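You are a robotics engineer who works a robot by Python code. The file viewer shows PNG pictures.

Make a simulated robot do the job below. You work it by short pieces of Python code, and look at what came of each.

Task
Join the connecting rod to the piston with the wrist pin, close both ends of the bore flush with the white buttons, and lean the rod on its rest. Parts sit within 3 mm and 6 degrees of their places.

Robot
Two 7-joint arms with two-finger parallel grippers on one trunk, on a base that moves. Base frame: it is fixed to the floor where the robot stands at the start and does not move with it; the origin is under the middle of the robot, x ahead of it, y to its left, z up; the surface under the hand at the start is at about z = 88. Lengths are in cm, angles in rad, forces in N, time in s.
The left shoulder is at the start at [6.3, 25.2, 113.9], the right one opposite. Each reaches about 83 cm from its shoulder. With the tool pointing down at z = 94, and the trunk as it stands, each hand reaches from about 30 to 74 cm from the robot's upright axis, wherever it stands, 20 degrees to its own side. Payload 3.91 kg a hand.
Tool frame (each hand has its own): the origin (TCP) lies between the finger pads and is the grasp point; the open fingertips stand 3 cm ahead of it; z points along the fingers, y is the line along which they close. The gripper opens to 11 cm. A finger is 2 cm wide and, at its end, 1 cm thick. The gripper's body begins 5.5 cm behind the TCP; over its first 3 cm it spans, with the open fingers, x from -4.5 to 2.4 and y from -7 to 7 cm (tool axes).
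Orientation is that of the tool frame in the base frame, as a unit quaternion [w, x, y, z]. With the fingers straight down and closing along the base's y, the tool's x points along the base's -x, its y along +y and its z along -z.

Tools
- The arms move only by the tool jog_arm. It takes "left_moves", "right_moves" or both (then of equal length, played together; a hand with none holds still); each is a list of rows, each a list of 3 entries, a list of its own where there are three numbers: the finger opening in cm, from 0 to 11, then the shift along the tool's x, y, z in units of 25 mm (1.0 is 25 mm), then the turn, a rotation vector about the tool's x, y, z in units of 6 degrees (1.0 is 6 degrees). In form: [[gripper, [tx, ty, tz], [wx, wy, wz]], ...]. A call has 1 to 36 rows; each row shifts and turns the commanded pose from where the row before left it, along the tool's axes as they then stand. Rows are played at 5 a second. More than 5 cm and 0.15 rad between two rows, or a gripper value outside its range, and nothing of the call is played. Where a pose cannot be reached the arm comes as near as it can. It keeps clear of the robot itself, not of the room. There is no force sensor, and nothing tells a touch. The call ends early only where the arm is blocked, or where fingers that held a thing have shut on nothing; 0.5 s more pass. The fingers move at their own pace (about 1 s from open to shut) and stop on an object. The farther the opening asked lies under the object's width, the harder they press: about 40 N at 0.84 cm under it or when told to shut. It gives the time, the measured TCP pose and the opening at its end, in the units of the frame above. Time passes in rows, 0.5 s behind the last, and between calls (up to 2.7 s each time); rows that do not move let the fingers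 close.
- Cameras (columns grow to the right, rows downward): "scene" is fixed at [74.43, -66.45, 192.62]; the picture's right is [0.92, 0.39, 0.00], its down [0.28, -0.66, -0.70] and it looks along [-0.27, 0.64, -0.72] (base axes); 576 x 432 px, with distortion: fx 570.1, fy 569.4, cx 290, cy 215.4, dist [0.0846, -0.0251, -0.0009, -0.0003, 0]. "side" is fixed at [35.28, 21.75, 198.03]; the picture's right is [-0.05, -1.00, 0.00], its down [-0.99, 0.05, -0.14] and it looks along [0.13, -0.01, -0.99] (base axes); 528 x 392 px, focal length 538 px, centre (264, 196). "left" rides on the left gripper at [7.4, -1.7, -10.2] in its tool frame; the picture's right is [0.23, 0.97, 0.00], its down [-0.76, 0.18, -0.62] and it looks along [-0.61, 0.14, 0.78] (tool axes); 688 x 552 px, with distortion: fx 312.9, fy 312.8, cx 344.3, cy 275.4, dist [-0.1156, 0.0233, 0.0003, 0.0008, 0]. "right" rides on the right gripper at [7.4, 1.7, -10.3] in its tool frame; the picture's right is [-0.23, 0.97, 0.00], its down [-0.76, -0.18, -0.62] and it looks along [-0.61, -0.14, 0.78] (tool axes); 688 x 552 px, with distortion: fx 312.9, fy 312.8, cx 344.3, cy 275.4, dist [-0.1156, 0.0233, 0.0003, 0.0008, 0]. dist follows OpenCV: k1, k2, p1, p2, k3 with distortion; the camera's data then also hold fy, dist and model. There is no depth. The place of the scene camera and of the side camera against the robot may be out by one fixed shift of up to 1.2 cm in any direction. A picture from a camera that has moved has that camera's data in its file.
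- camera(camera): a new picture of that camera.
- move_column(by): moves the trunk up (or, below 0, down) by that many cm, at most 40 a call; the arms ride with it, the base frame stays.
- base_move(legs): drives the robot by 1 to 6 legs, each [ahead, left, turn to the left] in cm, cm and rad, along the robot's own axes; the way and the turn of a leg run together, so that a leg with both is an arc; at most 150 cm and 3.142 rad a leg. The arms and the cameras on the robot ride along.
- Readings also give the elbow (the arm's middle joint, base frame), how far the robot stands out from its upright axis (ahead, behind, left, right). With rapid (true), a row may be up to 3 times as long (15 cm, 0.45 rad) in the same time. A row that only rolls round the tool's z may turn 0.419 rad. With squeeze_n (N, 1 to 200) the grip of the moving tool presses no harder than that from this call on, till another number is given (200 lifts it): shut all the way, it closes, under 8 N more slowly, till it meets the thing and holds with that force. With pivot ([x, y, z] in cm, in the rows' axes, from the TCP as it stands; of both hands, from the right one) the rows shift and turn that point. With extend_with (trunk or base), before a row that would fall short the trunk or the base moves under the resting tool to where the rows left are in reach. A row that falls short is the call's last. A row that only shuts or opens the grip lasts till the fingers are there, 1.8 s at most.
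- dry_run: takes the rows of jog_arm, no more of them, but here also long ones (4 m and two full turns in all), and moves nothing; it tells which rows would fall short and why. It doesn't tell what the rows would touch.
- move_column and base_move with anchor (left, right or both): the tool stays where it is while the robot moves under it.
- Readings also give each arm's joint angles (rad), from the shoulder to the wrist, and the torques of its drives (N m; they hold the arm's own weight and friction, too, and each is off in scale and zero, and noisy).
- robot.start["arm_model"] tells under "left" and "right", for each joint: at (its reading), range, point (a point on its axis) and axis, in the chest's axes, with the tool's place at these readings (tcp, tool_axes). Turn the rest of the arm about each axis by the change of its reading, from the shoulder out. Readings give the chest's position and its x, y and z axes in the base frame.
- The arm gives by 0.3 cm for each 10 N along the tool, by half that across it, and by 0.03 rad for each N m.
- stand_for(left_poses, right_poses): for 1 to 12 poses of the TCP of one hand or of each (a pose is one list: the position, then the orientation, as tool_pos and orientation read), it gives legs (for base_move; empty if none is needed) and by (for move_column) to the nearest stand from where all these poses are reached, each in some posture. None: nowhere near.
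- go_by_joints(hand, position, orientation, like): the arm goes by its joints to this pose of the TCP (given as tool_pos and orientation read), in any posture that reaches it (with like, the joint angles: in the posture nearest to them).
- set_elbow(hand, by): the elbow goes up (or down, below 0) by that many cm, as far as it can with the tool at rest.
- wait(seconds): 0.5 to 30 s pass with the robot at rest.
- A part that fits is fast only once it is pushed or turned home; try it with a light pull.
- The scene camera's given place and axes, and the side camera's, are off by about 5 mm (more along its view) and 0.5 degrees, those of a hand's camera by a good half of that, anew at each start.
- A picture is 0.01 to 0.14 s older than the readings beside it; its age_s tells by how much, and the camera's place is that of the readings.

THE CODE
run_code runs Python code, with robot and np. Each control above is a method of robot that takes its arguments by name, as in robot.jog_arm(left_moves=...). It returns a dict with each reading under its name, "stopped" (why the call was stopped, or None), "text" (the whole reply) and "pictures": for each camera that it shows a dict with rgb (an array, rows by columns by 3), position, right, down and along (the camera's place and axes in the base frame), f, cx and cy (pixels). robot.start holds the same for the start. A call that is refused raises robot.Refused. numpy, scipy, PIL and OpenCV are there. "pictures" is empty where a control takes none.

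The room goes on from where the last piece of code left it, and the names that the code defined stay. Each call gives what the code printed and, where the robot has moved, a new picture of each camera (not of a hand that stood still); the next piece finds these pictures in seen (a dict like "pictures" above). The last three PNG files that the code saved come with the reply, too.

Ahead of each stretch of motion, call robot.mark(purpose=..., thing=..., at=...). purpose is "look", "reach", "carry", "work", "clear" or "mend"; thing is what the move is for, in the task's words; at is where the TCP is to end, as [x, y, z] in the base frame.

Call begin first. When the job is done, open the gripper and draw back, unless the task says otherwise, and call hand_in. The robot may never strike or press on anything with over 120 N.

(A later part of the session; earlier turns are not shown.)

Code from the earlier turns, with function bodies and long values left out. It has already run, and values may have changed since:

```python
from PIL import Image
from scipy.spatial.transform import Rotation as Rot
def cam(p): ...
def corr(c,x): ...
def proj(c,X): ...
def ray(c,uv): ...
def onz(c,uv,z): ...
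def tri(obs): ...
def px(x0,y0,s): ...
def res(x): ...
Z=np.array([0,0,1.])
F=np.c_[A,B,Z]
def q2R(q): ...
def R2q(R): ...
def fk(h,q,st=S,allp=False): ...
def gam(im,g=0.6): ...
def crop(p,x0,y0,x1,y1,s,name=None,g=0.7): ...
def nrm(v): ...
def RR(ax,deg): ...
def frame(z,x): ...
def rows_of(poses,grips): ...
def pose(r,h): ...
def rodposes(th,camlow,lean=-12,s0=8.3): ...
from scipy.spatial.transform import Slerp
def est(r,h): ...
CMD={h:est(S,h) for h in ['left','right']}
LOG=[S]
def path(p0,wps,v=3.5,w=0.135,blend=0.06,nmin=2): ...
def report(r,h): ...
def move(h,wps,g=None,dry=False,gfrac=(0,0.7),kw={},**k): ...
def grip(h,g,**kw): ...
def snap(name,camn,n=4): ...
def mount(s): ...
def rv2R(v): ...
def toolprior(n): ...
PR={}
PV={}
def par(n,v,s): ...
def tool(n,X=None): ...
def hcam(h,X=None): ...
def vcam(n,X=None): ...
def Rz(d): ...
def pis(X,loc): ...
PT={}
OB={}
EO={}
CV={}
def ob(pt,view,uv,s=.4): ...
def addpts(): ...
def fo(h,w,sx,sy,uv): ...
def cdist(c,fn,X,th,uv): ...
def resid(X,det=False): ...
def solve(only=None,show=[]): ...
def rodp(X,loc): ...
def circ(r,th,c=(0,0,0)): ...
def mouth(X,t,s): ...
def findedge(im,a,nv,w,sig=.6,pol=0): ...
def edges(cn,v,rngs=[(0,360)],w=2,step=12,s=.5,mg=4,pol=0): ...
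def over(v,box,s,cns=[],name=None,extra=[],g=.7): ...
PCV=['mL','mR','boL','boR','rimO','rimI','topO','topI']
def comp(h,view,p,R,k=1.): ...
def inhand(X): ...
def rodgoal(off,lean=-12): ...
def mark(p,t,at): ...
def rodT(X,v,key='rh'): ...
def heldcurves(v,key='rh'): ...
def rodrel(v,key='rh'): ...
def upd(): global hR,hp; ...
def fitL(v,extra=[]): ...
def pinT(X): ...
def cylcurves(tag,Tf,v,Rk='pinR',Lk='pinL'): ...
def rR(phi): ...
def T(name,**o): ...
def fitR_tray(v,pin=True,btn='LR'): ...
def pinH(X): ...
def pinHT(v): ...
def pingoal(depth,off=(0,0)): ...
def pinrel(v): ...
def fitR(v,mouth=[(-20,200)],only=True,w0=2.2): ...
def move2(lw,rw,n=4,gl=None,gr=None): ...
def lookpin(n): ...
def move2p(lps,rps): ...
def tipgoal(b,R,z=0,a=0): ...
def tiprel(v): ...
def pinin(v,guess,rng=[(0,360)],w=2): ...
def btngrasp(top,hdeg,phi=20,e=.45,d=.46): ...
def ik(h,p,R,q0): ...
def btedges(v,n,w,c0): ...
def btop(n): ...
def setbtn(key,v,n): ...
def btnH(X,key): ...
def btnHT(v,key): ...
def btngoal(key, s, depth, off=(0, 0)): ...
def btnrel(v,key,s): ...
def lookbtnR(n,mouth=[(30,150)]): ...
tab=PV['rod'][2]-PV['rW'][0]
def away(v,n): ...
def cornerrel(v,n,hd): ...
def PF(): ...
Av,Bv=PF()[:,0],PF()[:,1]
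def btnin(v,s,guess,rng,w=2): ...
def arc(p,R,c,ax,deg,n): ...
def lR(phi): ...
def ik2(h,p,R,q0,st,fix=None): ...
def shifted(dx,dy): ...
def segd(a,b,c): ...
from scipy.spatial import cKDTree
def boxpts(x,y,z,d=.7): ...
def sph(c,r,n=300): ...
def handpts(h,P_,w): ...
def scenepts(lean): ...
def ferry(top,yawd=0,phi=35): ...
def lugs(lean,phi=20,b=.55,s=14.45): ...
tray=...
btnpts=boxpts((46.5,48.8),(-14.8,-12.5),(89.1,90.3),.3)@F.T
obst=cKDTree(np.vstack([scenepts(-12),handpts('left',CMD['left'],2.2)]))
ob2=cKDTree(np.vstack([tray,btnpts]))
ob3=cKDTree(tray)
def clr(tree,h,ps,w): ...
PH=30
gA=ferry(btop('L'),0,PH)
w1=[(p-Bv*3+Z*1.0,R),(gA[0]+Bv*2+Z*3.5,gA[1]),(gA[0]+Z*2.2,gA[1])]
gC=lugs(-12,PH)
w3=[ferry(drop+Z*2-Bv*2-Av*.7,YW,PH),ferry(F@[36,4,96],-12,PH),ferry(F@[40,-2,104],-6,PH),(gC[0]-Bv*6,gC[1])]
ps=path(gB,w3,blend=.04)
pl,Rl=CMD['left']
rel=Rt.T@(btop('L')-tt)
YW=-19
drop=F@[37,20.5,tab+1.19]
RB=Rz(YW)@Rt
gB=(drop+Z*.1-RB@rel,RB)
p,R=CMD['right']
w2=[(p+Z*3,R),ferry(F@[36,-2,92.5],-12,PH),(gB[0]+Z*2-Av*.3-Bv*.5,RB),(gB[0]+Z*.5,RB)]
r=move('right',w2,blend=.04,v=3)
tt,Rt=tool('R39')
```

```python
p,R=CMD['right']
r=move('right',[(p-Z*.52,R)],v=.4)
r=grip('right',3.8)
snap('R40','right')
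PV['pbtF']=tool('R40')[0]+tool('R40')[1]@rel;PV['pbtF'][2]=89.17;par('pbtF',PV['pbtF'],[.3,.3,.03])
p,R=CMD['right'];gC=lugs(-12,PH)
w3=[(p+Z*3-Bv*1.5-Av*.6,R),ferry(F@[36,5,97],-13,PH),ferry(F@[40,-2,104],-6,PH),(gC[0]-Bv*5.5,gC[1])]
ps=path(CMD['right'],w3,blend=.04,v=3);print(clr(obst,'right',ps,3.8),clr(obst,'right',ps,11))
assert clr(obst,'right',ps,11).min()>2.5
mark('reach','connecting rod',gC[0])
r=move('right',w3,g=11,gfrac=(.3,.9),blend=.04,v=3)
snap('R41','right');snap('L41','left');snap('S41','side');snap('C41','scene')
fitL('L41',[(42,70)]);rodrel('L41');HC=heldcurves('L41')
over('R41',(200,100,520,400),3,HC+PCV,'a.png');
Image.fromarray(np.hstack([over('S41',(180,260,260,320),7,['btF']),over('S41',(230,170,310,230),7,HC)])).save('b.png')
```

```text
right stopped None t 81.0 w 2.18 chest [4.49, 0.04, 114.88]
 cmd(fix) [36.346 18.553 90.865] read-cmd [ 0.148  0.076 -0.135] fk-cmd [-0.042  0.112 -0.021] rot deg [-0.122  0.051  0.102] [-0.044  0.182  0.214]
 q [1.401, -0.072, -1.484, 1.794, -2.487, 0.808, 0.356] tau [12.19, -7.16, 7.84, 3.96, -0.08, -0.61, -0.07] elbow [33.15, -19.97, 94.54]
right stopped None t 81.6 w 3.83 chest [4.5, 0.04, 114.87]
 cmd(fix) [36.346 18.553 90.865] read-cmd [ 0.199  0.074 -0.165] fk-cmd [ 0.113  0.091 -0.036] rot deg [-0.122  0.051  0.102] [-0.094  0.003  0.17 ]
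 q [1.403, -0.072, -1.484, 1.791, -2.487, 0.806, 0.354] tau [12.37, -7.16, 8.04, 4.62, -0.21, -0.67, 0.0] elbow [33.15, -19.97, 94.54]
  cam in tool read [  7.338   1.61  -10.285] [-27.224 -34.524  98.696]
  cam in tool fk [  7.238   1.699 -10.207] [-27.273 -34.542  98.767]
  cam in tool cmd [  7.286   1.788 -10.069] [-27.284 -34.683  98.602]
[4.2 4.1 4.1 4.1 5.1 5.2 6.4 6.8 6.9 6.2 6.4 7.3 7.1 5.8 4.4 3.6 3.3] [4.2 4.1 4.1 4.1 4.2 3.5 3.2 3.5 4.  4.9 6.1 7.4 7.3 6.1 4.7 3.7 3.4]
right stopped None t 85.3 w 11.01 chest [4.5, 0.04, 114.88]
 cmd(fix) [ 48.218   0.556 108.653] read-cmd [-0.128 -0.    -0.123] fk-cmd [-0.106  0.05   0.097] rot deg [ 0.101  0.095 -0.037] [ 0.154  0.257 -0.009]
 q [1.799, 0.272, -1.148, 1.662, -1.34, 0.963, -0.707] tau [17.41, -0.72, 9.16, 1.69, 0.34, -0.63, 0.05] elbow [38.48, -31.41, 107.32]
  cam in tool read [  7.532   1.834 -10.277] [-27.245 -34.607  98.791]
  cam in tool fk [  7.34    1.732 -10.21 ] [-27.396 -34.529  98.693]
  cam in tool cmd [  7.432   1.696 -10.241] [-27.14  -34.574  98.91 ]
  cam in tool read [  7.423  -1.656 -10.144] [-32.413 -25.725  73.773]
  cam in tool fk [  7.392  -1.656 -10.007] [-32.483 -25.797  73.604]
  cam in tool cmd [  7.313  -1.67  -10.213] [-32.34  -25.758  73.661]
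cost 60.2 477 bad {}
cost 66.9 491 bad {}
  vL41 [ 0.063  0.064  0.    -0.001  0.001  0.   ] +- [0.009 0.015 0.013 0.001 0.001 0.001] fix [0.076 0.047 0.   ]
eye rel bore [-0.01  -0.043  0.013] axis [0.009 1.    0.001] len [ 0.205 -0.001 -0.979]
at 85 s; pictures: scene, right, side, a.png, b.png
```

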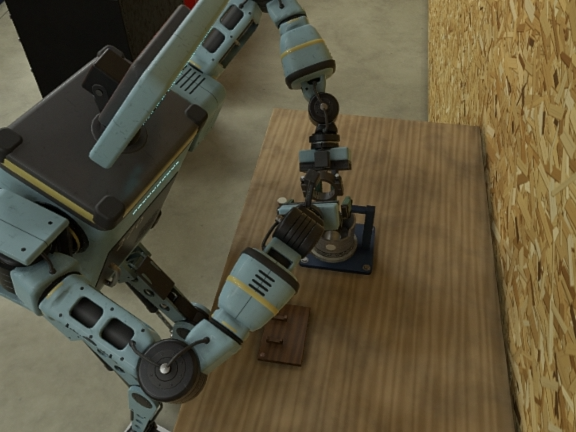

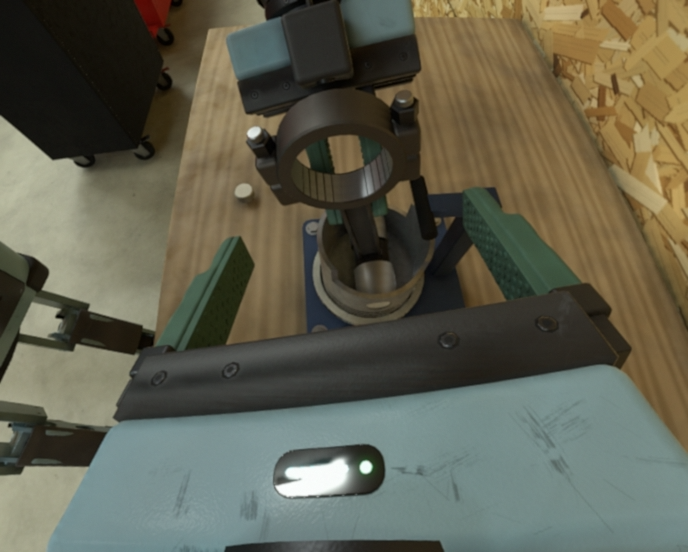

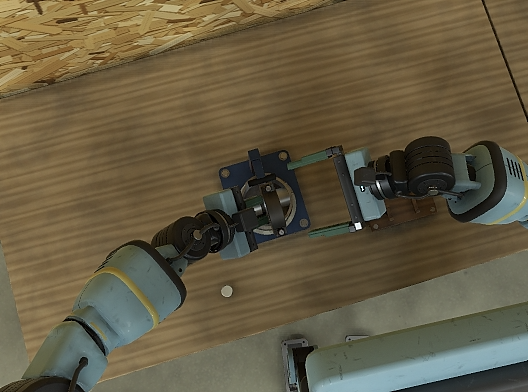

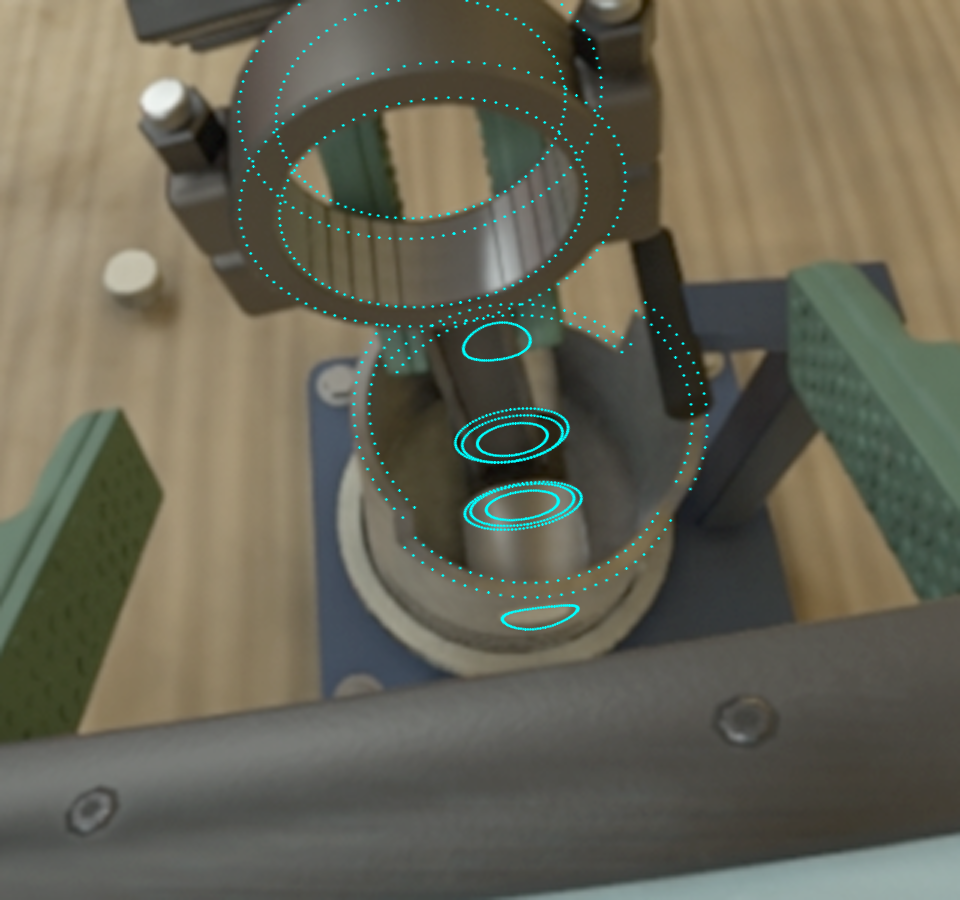

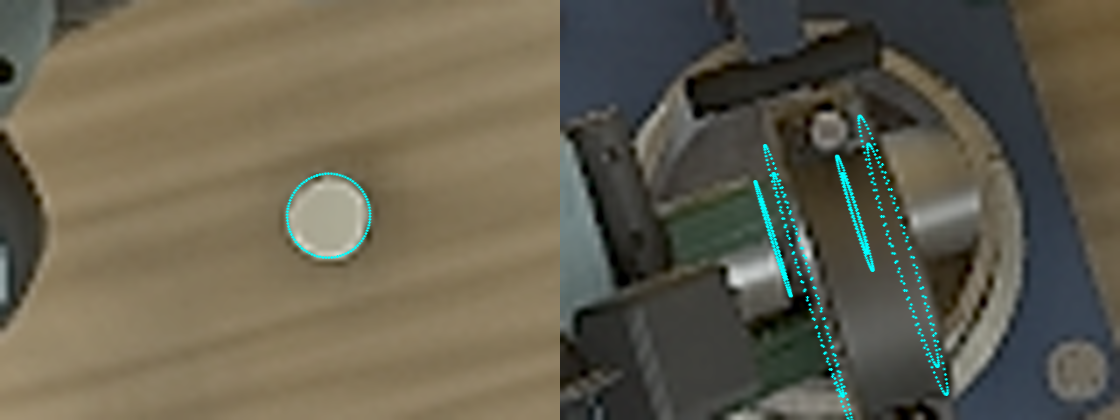

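```python
par('vR41',np.zeros(6),np.r_[[.1]*3,[.0012]*3])
for w in [3.2,1.3]:
    edges('hBIbL41','R41',[(110,250)],w=w,step=8,mg=4);edges('hBOL41','R41',[(125,235)],w=w,step=8,mg=4);edges('hBIL41','R41',[(-45,45)],w=w,step=8,mg=4)
    solve(only=['vR41'],show=['vR41'])
over('R41',(230,70,450,240),5,['hBIbL41','hBOL41','hBIL41','hBObL41'],'a.png')
te,Re=rodT(PV,'L41');be=te-Re[:,0]*PV['rL'][0];t=np.radians(PH)
Rg=frame(Re[:,2]*np.cos(t)+Re[:,0]*np.sin(t),-Re[:,0]);pg=be+Re[:,2]*.55-Rg@[0,0,3]+Re[:,0]*.3
e=comp('right','R41',pg,Rg)
move('right',[e],dry=True)
r=move('right',[e],v=1.5)
snap('R42','right');par('vR42',np.zeros(6),np.r_[[.1]*3,[.0012]*3]);PV['vR42']=PV['vR41'].copy()
for w in [3.5,1.5]:
    edges('hBIbL41','R42',[(110,250)],w=w,step=8,mg=4);edges('hBOL41','R42',[(135,225)],w=w,step=8,mg=4)
    solve(only=['vR42'],show=['vR42'])
tt,Rt=tool('R42');print('big end in tool',Rt.T@(be-tt),Rt.T@Re)
over('R42',(200,100,520,340),3,['hBIbL41','hBOL41','hBObL41'],'b.png');
```

```text
cost 93.9 536 bad {('hBOL41', 'R41'): 1.7}
  vR41 [ 0.067  0.186 -0.035 -0.002 -0.    -0.001] +- [0.015 0.034 0.03  0.001 0.001 0.001] fix [ 0.109  0.165 -0.035]
cost 86.2 540 bad {}
  vR41 [ 0.091  0.173 -0.011 -0.001 -0.    -0.   ] +- [0.014 0.033 0.028 0.001 0.001 0.001] fix [ 0.13   0.146 -0.011]
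4 every row is in reach
right stopped None t 86.9 w 11.01 chest [4.72, -0.04, 114.71]
 cmd(fix) [ 48.152   5.846 108.408] read-cmd [ 0.166  0.058 -0.038] fk-cmd [ 0.212 -0.097 -0.189] rot deg [ 0.101  0.236 -0.028] [ 0.046  0.322 -0.058]
 q [1.838, 0.154, -1.215, 1.602, -1.403, 0.892, -0.632] tau [17.35, -1.88, 9.54, 1.28, 0.38, -0.56, -0.04] elbow [39.12, -27.4, 108.42]
  cam in tool read [  7.459   1.575 -10.078] [-27.317 -34.489  98.673]
  cam in tool fk [  7.664   1.547 -10.029] [-27.303 -34.397  98.613]
  cam in tool cmd [  7.401   1.773 -10.003] [-27.127 -34.559  98.875]
cost 104.3 569 bad {('hBIbL41', 'R42'): 2.1}
  vR42 [-0.023  0.084 -0.078 -0.    -0.    -0.   ] +- [0.014 0.029 0.038 0.001 0.001 0.001] fix [-0.003  0.087 -0.078]
cost 92.3 572 bad {}
  vR42 [ 0.008  0.035 -0.016  0.    -0.    -0.   ] +- [0.012 0.026 0.035 0.001 0.001 0.001] fix [ 0.016  0.032 -0.016]
big end in tool [ 0.114 -0.088  2.369] [[-0.867 -0.001  0.499]
 [ 0.001 -1.    -0.   ]
 [ 0.499  0.     0.867]]
at 87 s; pictures: scene, right, side, a.png, b.png
```

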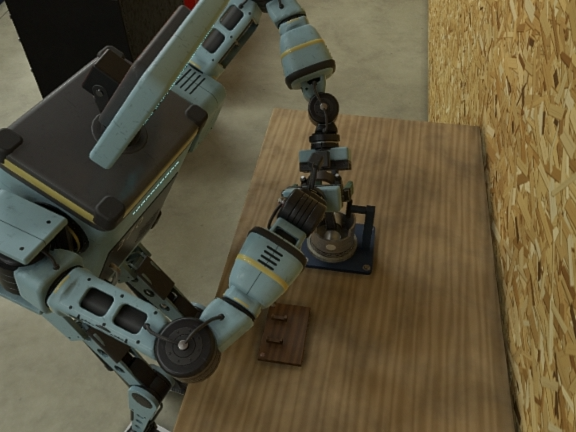

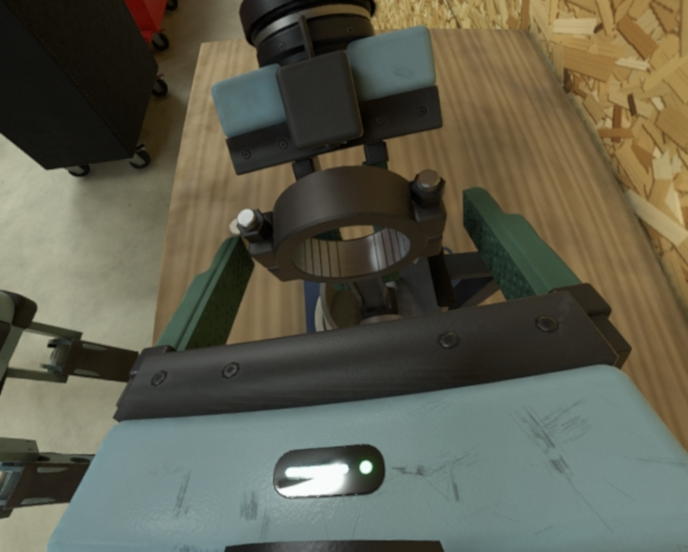

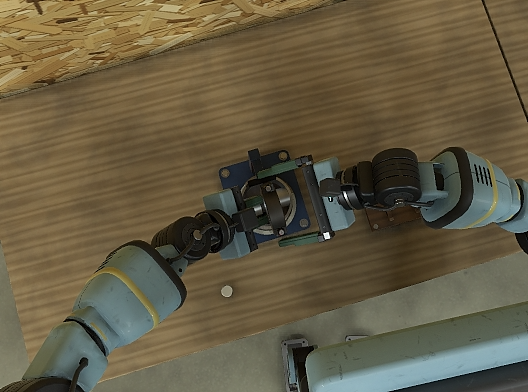

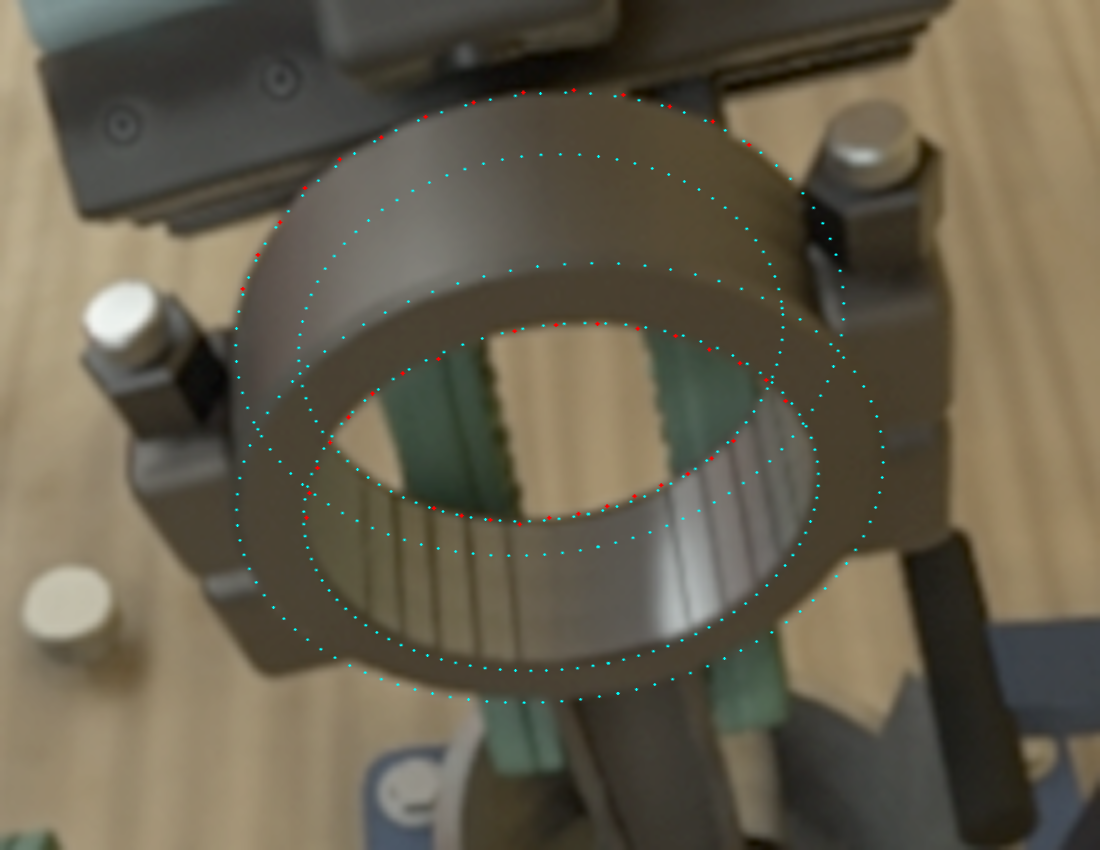

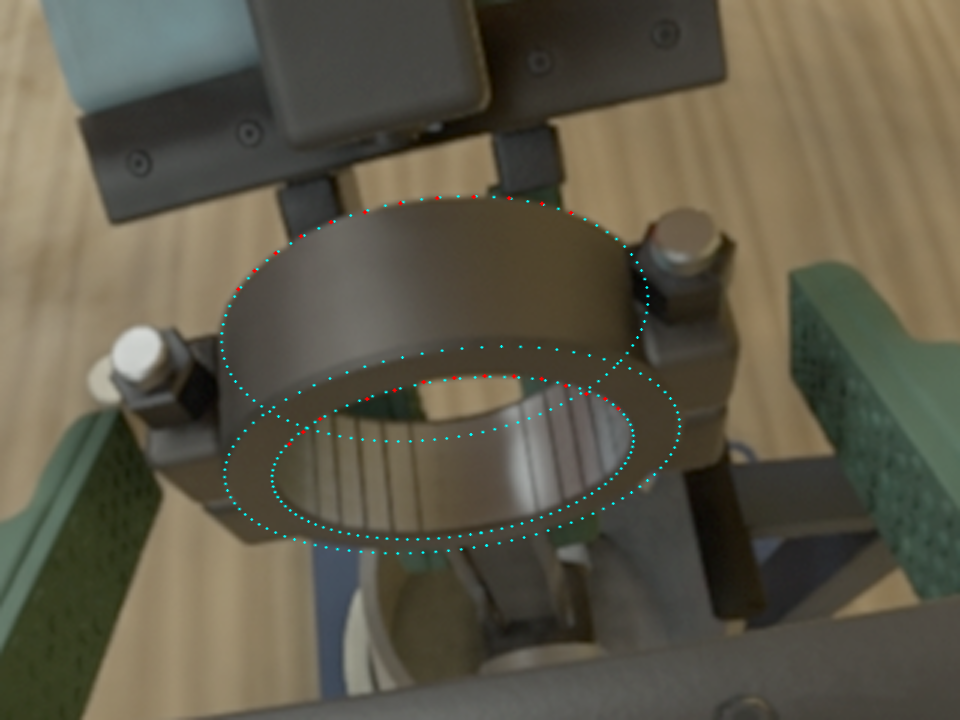

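```python
r=grip('right',0)
assert 8<r['right_gripper_width']<9.6
for w in [1.5,1]:
    edges('btF','S41',w=w,step=20);edges('btF','R41',[(20,170)],w=w+1,step=20);solve(only=['pbtF'],show=['pbtF'])
HD=10;g=btngrasp(btop('F'),HD,15,.33,.32);pl,Rl=CMD['left']
mark('clear','connecting rod',pl+Bv*4)
r=grip('left',3.5)
wl=[(pl+Bv*4.5+Z*.3,Rl),(g[0]+Z*4+Bv*.5+Av*1,g[1]),(g[0]+Z*2.2,g[1])]
obR=cKDTree(np.vstack([scenepts(-12),handpts('right',CMD['right'],8.8)]))
ps=path(CMD['left'],wl,blend=.04,v=2.5);c=clr(obR,'left',ps,3.5);print(c)
d=move('left',wl,blend=.04,v=2.5,dry=True)
assert 'every row' in d['text'] and c[3:].min()>1.5
mark('reach','white button',g[0])
r=move('left',wl,blend=.04,v=2.5);report(r,'right')
snap('L43','left');snap('R43','right')
over('L43',(0,0,450,330),3,['btF','bbF','nest','wbNL']+PCV,'a.png');
```

```text
right stopped None t 88.4 w 8.81 chest [4.72, -0.03, 114.71]
 cmd(fix) [ 48.152   5.846 108.408] read-cmd [ 0.115  0.061 -0.048] fk-cmd [ 0.112 -0.046 -0.183] rot deg [ 0.023 -0.099  0.066] [-0.038  0.047  0.08 ]
 q [1.838, 0.154, -1.215, 1.606, -1.407, 0.892, -0.632] tau [18.16, -1.46, 10.02, 1.28, 0.18, -1.02, -0.03] elbow [39.12, -27.4, 108.42]
cost 102.1 598 bad {}
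  pbtF [31.123 28.835 89.153] +- [0.029 0.028 0.029] fix [37.085 20.611 89.153]
cost 102.0 598 bad {}
  pbtF [31.122 28.836 89.152] +- [0.029 0.028 0.029] fix [37.084 20.612 89.152]
left stopped None t 89.2 w 3.56 chest [4.71, -0.04, 114.71]
 cmd(fix) [ 49.234   9.953 102.795] read-cmd [0.014 0.006 0.165] fk-cmd [ 0.076 -0.084  0.152] rot deg [0.08  0.258 0.12 ] [ 0.044  0.192 -0.002]
 q [0.035, 2.386, 0.161, 2.21, 0.124, 0.302, 1.354] tau [10.09, 6.58, 6.19, -3.43, 0.1, 0.04, 0.03] elbow [19.19, 47.84, 134.78]
[0.6 0.6 0.8 1.8 2.4 2.1 1.8 2.  2.8 4.  4.5 5.1 5.8 6.5 6.7 6.6 6.5]
16 every row is in reach
left stopped None t 92.9 w 3.56 chest [4.57, -0.01, 114.81]
 cmd(fix) [37.222 20.637 94.205] read-cmd [-0.028 -0.027 -0.115] fk-cmd [ 0.013 -0.09   0.014] rot deg [0.007 0.261 0.112] [-0.021  0.113  0.107]
 q [-0.07, 2.327, 0.234, 2.36, -1.012, 0.911, 1.204] tau [10.1, 7.17, 5.14, -1.39, 0.06, 0.03, 0.11] elbow [20.58, 49.09, 132.55]
right stopped None t 92.9 w 8.81 chest [4.57, -0.01, 114.81]
 cmd(fix) [ 48.152   5.846 108.408] read-cmd [-0.018  0.062 -0.238] fk-cmd [ 0.04  -0.018 -0.158] rot deg [-0.152  0.161  0.281] [-0.095  0.034  0.04 ]
 q [1.836, 0.154, -1.216, 1.604, -1.407, 0.892, -0.634] tau [19.81, -1.83, 11.99, 2.18, 0.45, -1.57, -0.03] elbow [39.12, -27.4, 108.42]
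  cam in tool read [  7.226  -1.558 -10.355] [-32.433 -25.619  73.83 ]
  cam in tool fk [  7.256  -1.621 -10.206] [-32.488 -25.76   73.764]
  cam in tool cmd [  7.268  -1.548 -10.204] [-32.605 -25.803  73.648]
  cam in tool read [  7.507   1.709 -10.14 ] [-27.592 -34.354  98.818]
  cam in tool fk [  7.492   1.685 -10.027] [-27.404 -34.584  98.701]
  cam in tool cmd [ 7.356  1.702 -9.948] [-27.43  -34.703  98.664]
at 93 s; pictures: scene, right, left, side, a.png
```

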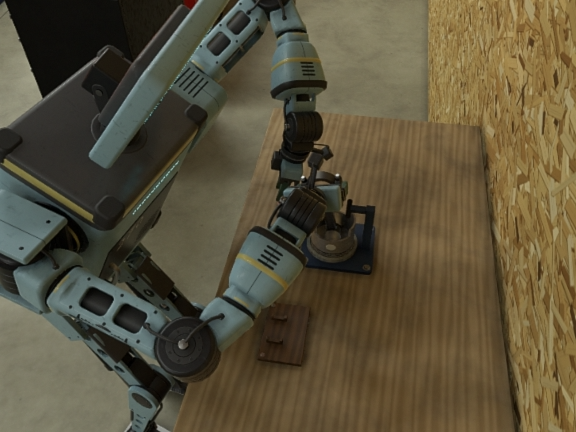

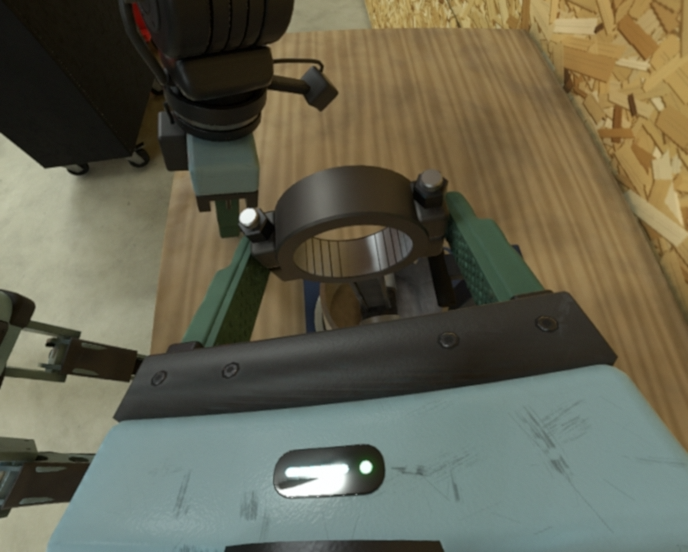

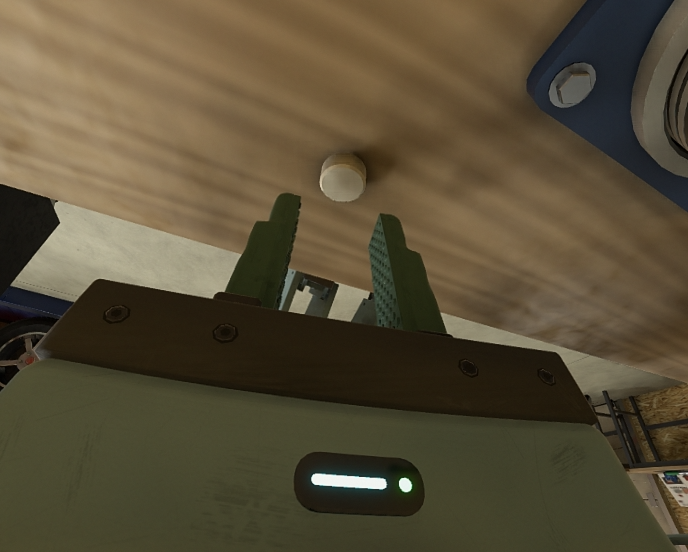

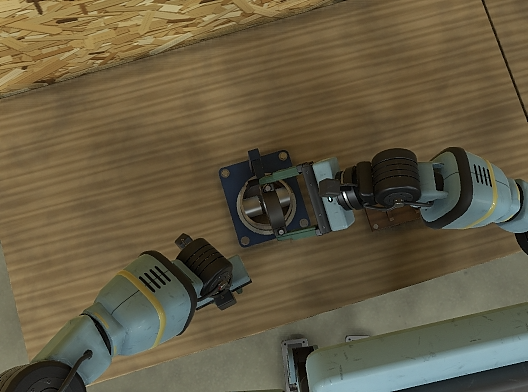

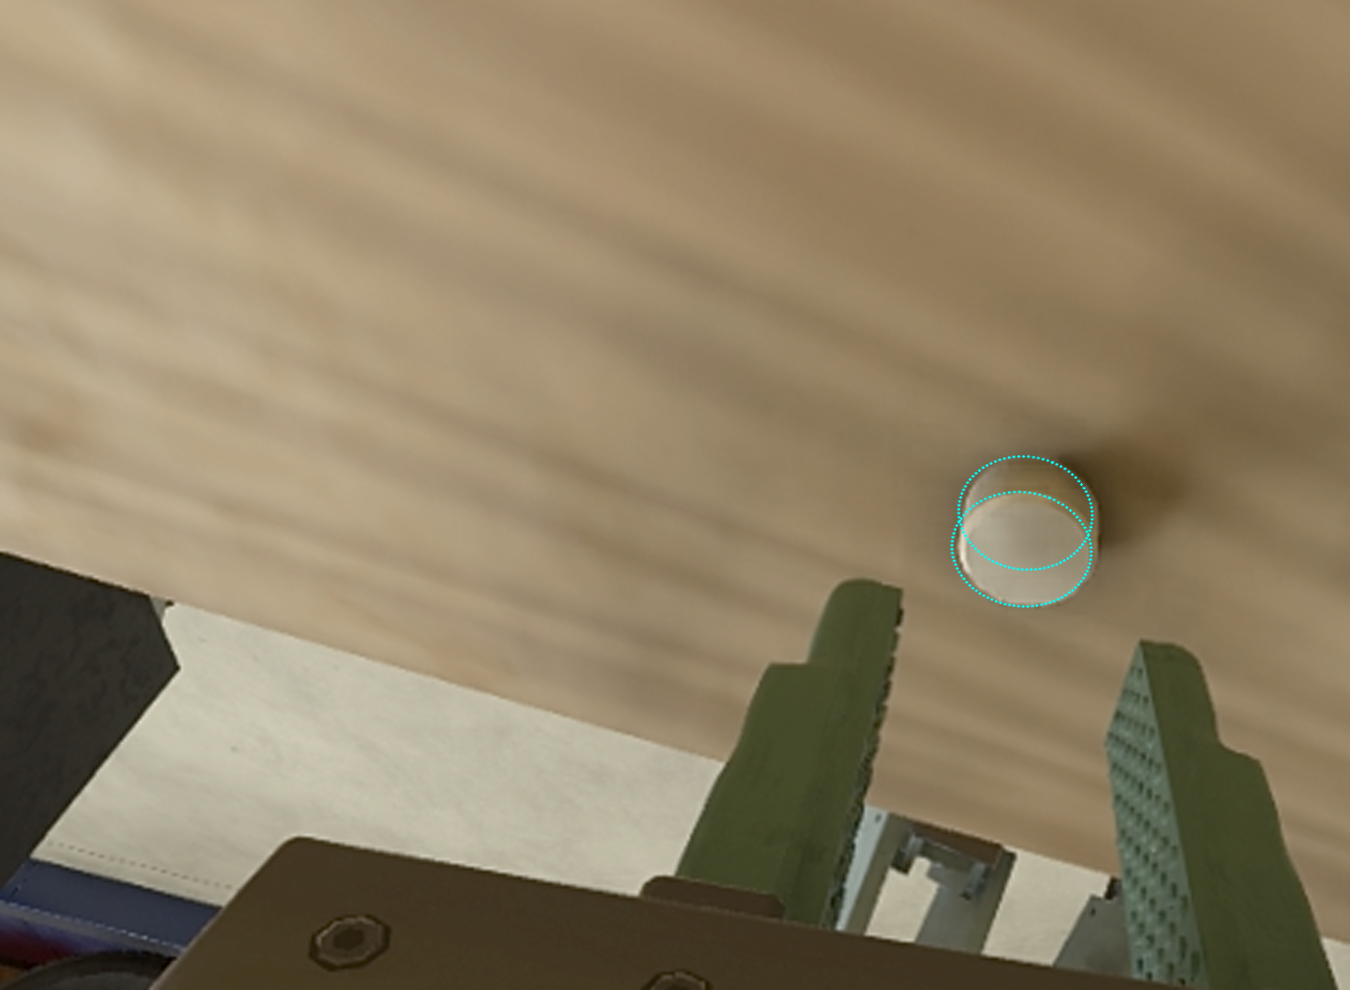

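```python
for k in list(EO):
    if k[0] not in('btF',): del EO[k]
par('vL43',np.zeros(6),np.r_[[.06]*3,[.0012]*3])
PV['wR'][0]=.87;PR['wR'][0][0]=.87
for w in [3,1.3]:
    btedges('L43','F',w,away('L43','F'));edges('wbNL','L43',w=w,step=15)
    solve(only=['pbtF','vL43','wR'],show=['pbtF','vL43','wR'])
over('L43',(290,40,620,230),4,['btF','bbF','wbNL'],'b.png')
g=btngrasp(btop('F'),HD,15,.33,.31)
r=move('left',[comp('left','L43',*g)],v=1)
def lookpickL(v):
    snap(v,'left');par('v'+v,np.zeros(6),np.r_[[.06]*3,[.0012]*3])
    for w in [2.5,1.2]:
        c0=away(v,'F')
        edges('btF',v,[(c0-45,c0+46)],w=w,step=8);edges('bbF',v,[(c0+120,c0+241)],w=w,step=8);edges('wbNL',v,w=w+.3,step=15)
        solve(only=['pbtF','vL43','v'+v,'wR'],show=['pbtF','v'+v] if w<2 else [])
    x=cornerrel(v,'F',HD);over(v,(290,60,640,250),4,['btF','bbF','wbNL'],'a.png');return x
lookpickL('L44');
```

```text
cost 81.9 502 bad {('bbF', 'L43'): 1.6}
  pbtF [31.116 28.819 89.145] +- [0.023 0.017 0.022] fix [37.074 20.597 89.145]
  vL43 [ 0.004  0.096  0.106  0.    -0.    -0.   ] +- [0.01  0.024 0.031 0.001 0.001 0.001] fix [0.027 0.092 0.106]
  wR [0.876] +- [0.005] 
cost 72.0 500 bad {}
  pbtF [31.118 28.811 89.153] +- [0.023 0.017 0.022] fix [37.075 20.589 89.153]
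  vL43 [ 0.003  0.099  0.109  0.    -0.    -0.   ] +- [0.01  0.024 0.03  0.001 0.001 0.001] fix [0.027 0.096 0.109]
  wR [0.876] +- [0.005] 
left stopped None t 94.2 w 3.56 chest [4.59, 0.0, 114.79]
 cmd(fix) [37.237 20.629 91.942] read-cmd [-0.021 -0.097  0.038] fk-cmd [-0.014 -0.065  0.07 ] rot deg [0.016 0.382 0.214] [0.027 0.396 0.192]
 q [-0.162, 2.293, 0.267, 2.353, -1.103, 0.899, 1.258] tau [10.64, 6.5, 5.65, -1.19, 0.04, 0.14, 0.09] elbow [21.79, 49.74, 130.6]
  cam in tool read [  7.339  -1.737 -10.282] [-32.488 -25.754  73.718]
  cam in tool fk [  7.333  -1.712 -10.248] [-32.498 -25.726  73.71 ]
  cam in tool cmd [  7.354  -1.67  -10.262] [-32.753 -26.002  73.407]
cost 81.3 557 bad {}
cost 80.1 557 bad {}
  pbtF [31.116 28.801 89.145] +- [0.019 0.015 0.02 ] fix [37.07  20.58  89.145]
  vL44 [ 0.005  0.067  0.09  -0.    -0.    -0.   ] +- [0.008 0.021 0.024 0.001 0.001 0.001] fix [0.021 0.064 0.09 ]
corner rel top (e, side, z) [ 0.333  0.005 -0.314] [-0.262 -0.001 -0.965]
at 94 s; pictures: scene, left, side, b.png, a.png
```

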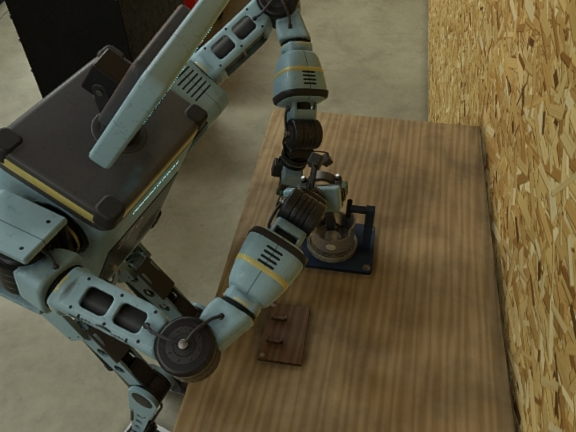

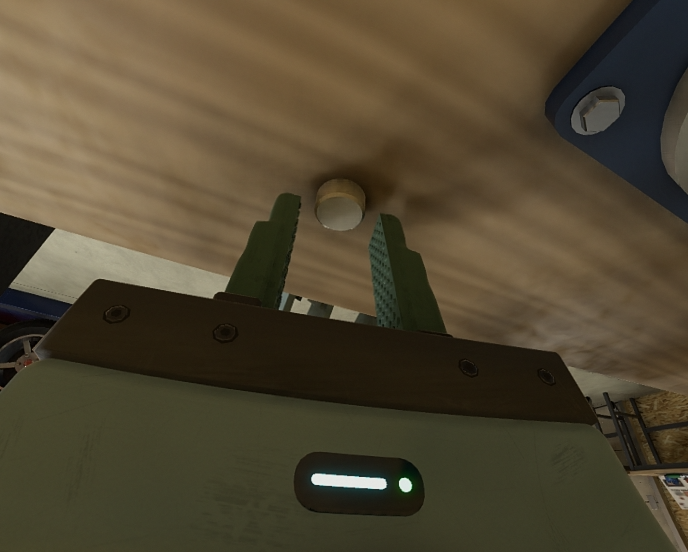

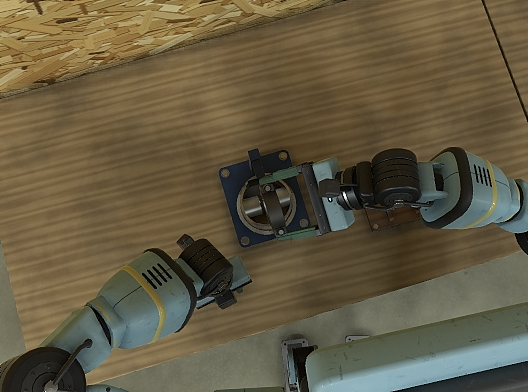

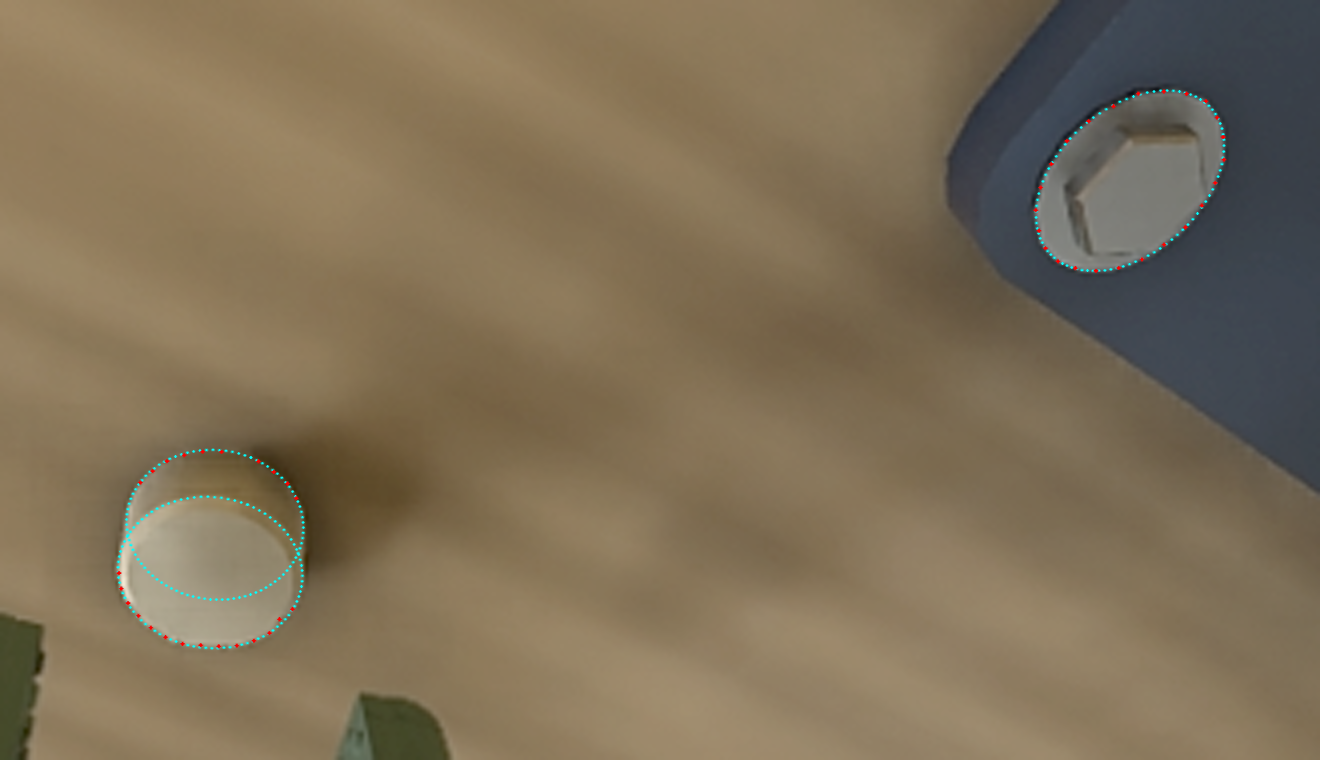

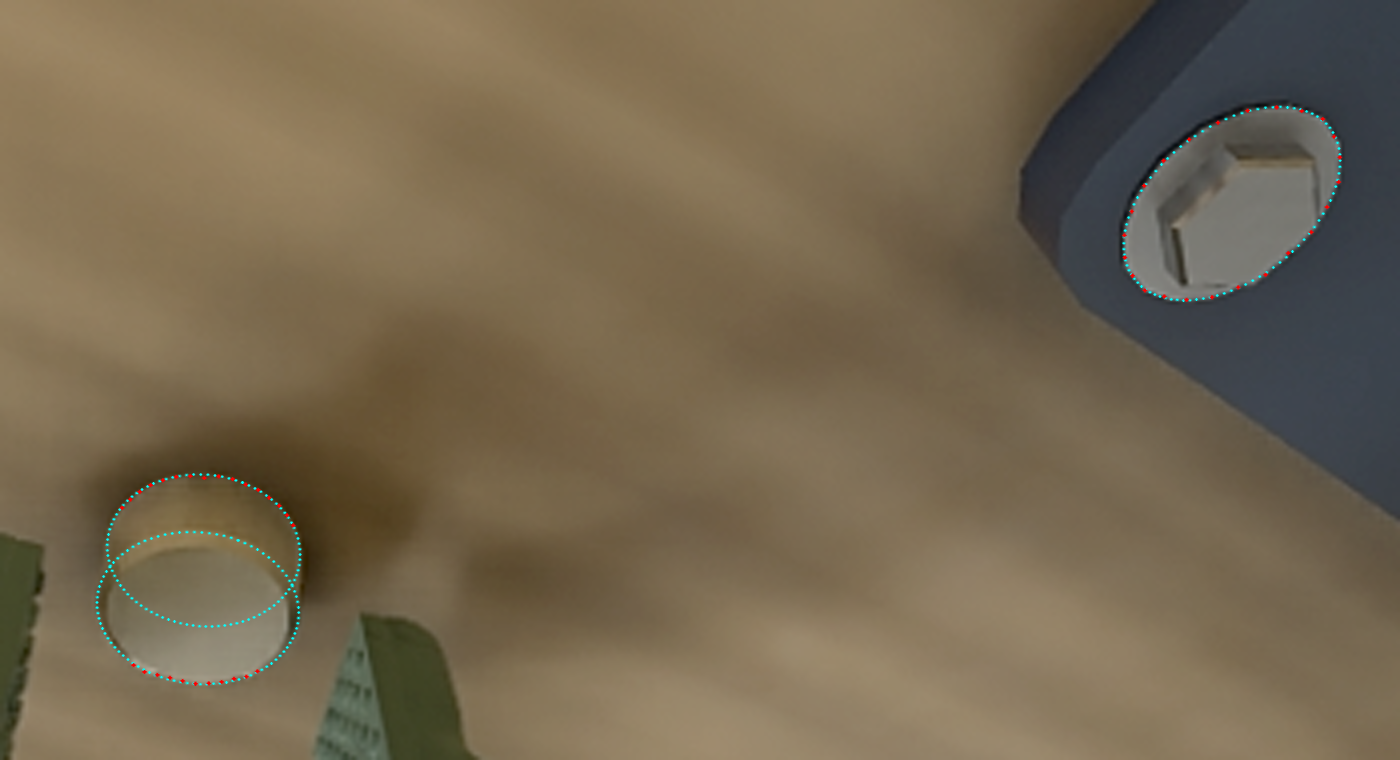

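```python
par('wz',0,.08);par('dr',0,.03)
for n in ['bFR','bNR','bFL','bNL']: CV['w'+n]=lambda X,t,n=n:circ(X['wR'][0],t,(0,0,X['wz'][0]))@F.T+PT[n](X)
CV['btF']=lambda X,t:circ(X['btn'][0]+X['dr'][0],t,(0,0,-X['btn'][1]))@F.T+X['pbtF']
CV['bbF']=lambda X,t:circ(X['btn'][0]+X['dr'][0],t,(0,0,-X['btn'][2]))@F.T+X['pbtF']
solve(only=['pbtF','vL43','vL44','wR','wz','dr'],show=['pbtF','vL44','wR','wz','dr'])
x,H=cornerrel('L44','F',HD)
if x[2]>-0.33:
    p,R=CMD['left'];r=move('left',[(p-Z*.06,R)])
r=grip('left',0,squeeze_n=24)
v='L45';snap(v,'left');par('v'+v,np.zeros(6),np.r_[[.06]*3,[.0012]*3])
for w in [2.5,1.2]:
    c0=away(v,'F')
    edges('btF',v,[(c0-35,c0+36)],w=w,step=8);edges('bbF',v,[(c0+140,c0+221)],w=w,step=8);edges('wbNL',v,w=w+.3,step=15)
    solve(only=['v'+v],show=['v'+v] if w<2 else [])
solve(only=['pbtF','vL43','vL44','vL45','wR','wz','dr'],show=['pbtF','vL45','wR','wz','dr'])
cornerrel(v,'F',HD)
setbtn('bhL',v,'F');PV['bnR'][0]=PR['bnR'][0][0]=PV['btn'][0]+PV['dr'][0]
cylcurves('b',btnHT(v,'bhL'),v,'bnR','bnL')
over(v,(280,150,400,260),8,['bO+'+v,'bO-'+v],'a.png');
```

```text
cost 75.1 559 bad {}
  pbtF [31.161 28.82  89.161] +- [0.023 0.022 0.025] fix [37.118 20.588 89.161]
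  vL44 [0.003 0.056 0.044 0.    0.    0.   ] +- [0.009 0.027 0.03  0.001 0.001 0.001] fix [0.016 0.054 0.044]
  wR [0.876] +- [0.004] 
  wz [-0.043] +- [0.041] 
  dr [-0.017] +- [0.005] 
corner rel top (e, side, z) [ 0.277 -0.002 -0.376] [-0.262 -0.001 -0.965]
left stopped None t 95.5 w 2.21 chest [4.58, -0.01, 114.79]
 cmd(fix) [37.237 20.629 91.942] read-cmd [-0.036  0.01   0.208] fk-cmd [-0.09  -0.116  0.113] rot deg [ 0.129 -0.077  0.323] [ 0.115 -0.002  0.294]
 q [-0.157, 2.297, 0.264, 2.36, -1.11, 0.892, 1.269] tau [10.14, 6.88, 5.25, -1.07, 0.09, 0.11, 0.01] elbow [22.04, 49.8, 130.45]
  cam in tool read [  7.288  -1.474 -10.143] [-32.549 -25.825  73.725]
  cam in tool fk [  7.322  -1.593 -10.264] [-32.509 -25.748  73.718]
  cam in tool cmd [  7.176  -1.528 -10.349] [-32.517 -25.646  73.415]
cost 107.1 607 bad {('bbF', 'L45'): 2.9}
cost 84.8 605 bad {}
  vL45 [-0.028  0.059 -0.081 -0.    -0.001 -0.002] +- [0.009 0.019 0.016 0.001 0.001 0.001] fix [-0.013  0.064 -0.081]
cost 83.6 605 bad {}
  pbtF [31.156 28.812 89.171] +- [0.022 0.021 0.024] fix [37.112 20.581 89.171]
  vL45 [-0.031  0.054 -0.069 -0.    -0.001 -0.002] +- [0.009 0.028 0.03  0.001 0.001 0.001] fix [-0.017  0.06  -0.069]
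  wR [0.876] +- [0.003] 
  wz [-0.037] +- [0.038] 
  dr [-0.02] +- [0.005] 
corner rel top (e, side, z) [ 0.225 -0.012 -0.403] [-0.255 -0.001 -0.967]
at 96 s; pictures: scene, left, side, a.png
```

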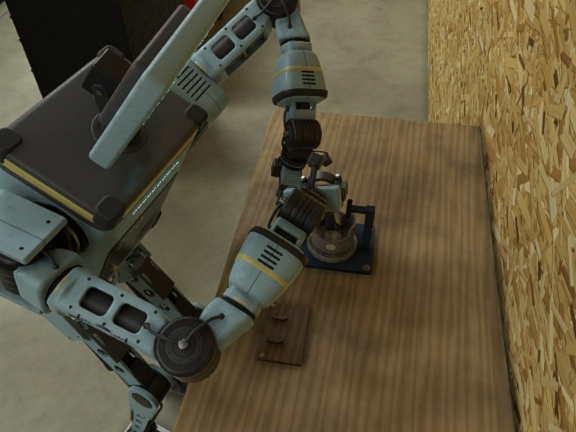

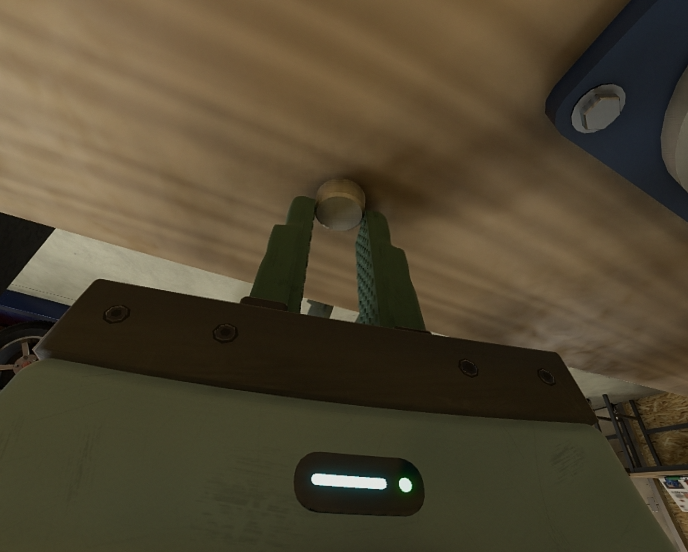

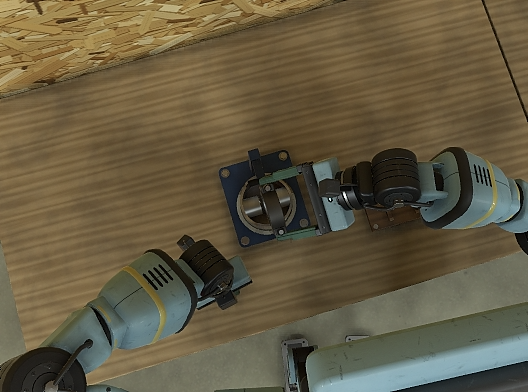

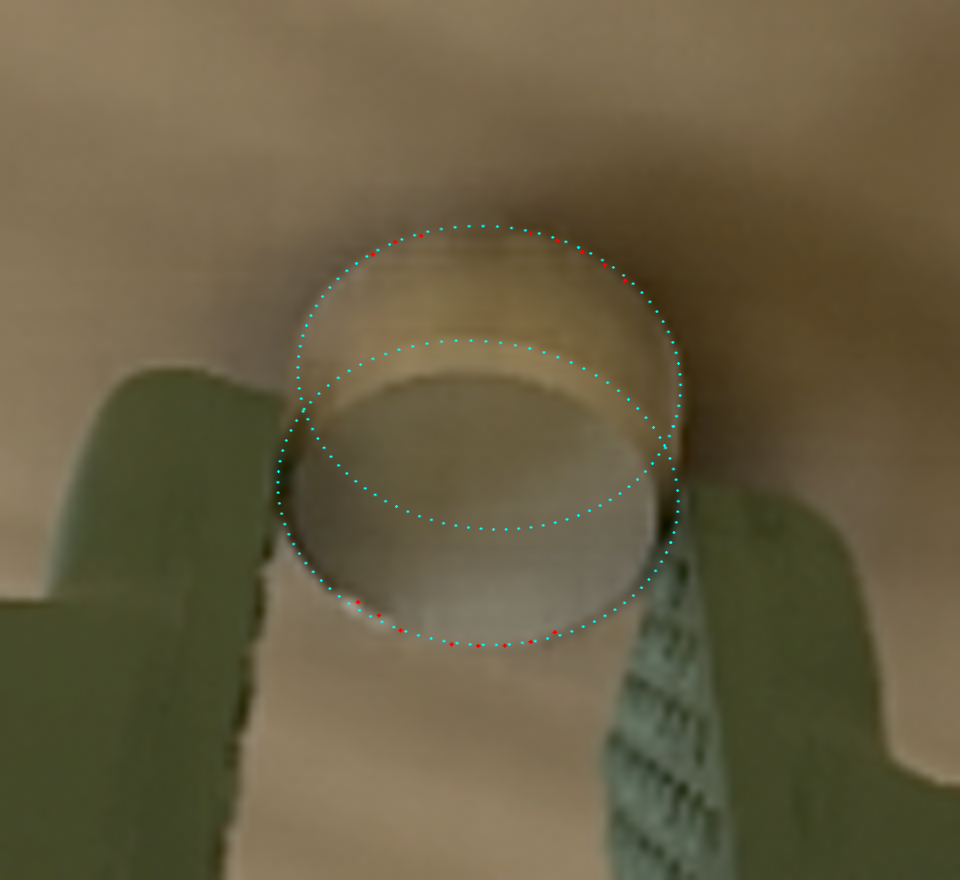

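```python
e=btngoal('bhL',-1,-1.6);p,R=CMD['left']
sl=Slerp([0,1],Rot.from_matrix([R,e[1]]))
wps=[(p+Z*2.5,R),(e[0]+Bv*2.5+Z*.8,sl(.92).as_matrix()),e]
ps=path(CMD['left'],wps,v=2.2,blend=.04);c=clr(obR,'left',ps,2.2);print(c,[round(handpts('left',q,2.2)[:,2].min(),1) for q in ps])
d=move('left',wps,v=2.2,blend=.04,dry=True)
assert 'every row' in d['text'] and c.min()>1.5
mark('carry','white button',btngoal('bhL',-1,0.8)[0])
r=move('left',wps,v=2.2,blend=.04);report(r,'right')
v='L46';snap(v,'left');snap('S46','side');snap('C46','scene')
cylcurves('b',btnHT(v,'bhL'),v,'bnR','bnL');btnrel(v,'bhL',-1)
over(v,(140,0,480,320),4,PCV+['nest','wbNL','wbFL','bO+'+v,'bO-'+v],'a.png');
```

```text
[6.6 6.5 6.5 6.7 7.  7.3 7.6 8.  7.4 6.8 6.4 5.9 5.6 5.3 5.1 4.9 4.8 4.7 3.9 3.  2.5] [np.float64(88.8), np.float64(89.4), np.float64(90.4), np.float64(91.0), np.float64(91.0), np.float64(90.8), np.float64(90.7), np.float64(90.5), np.float64(90.4), np.float64(90.3), np.float64(90.3), np.float64(90.3), np.float64(90.4), np.float64(90.5), np.float64(90.7), np.float64(90.9), np.float64(91.2), np.float64(91.0), np.float64(90.7), np.float64(90.3), np.float64(90.1)]
20 every row is in reach
left stopped None t 99.9 w 2.21 chest [4.59, -0.01, 114.79]
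 cmd(fix) [51.173 18.755 93.074] read-cmd [-0.076 -0.105  0.046] fk-cmd [ 0.001 -0.084  0.123] rot deg [-0.208  0.106  0.127] [-0.246  0.031  0.056]
 q [0.817, 1.328, -0.656, 1.819, -0.449, 0.883, -1.649] tau [9.18, 13.29, 8.81, 1.93, 0.44, 0.13, 0.09] elbow [11.5, 56.89, 105.56]
right stopped None t 99.9 w 8.81 chest [4.59, -0.01, 114.79]
 cmd(fix) [ 48.152   5.846 108.408] read-cmd [-0.008  0.06  -0.238] fk-cmd [ 0.065 -0.02  -0.123] rot deg [-0.136  0.099  0.061] [-0.113 -0.045  0.042]
 q [1.838, 0.154, -1.216, 1.604, -1.407, 0.892, -0.634] tau [19.63, -2.45, 12.29, 2.16, 0.53, -1.57, -0.04] elbow [39.12, -27.4, 108.42]
  cam in tool read [  7.482  -1.761 -10.232] [-32.525 -25.651  73.737]
  cam in tool fk [  7.416  -1.686 -10.189] [-32.523 -25.686  73.627]
  cam in tool cmd [  7.511  -1.683 -10.173] [-32.33  -25.493  73.626]
button nose [-0.039  6.526  0.117] depth -1.48 axis [ 0.002 -1.     0.005]
at 100 s; pictures: scene, left, side, a.png
```

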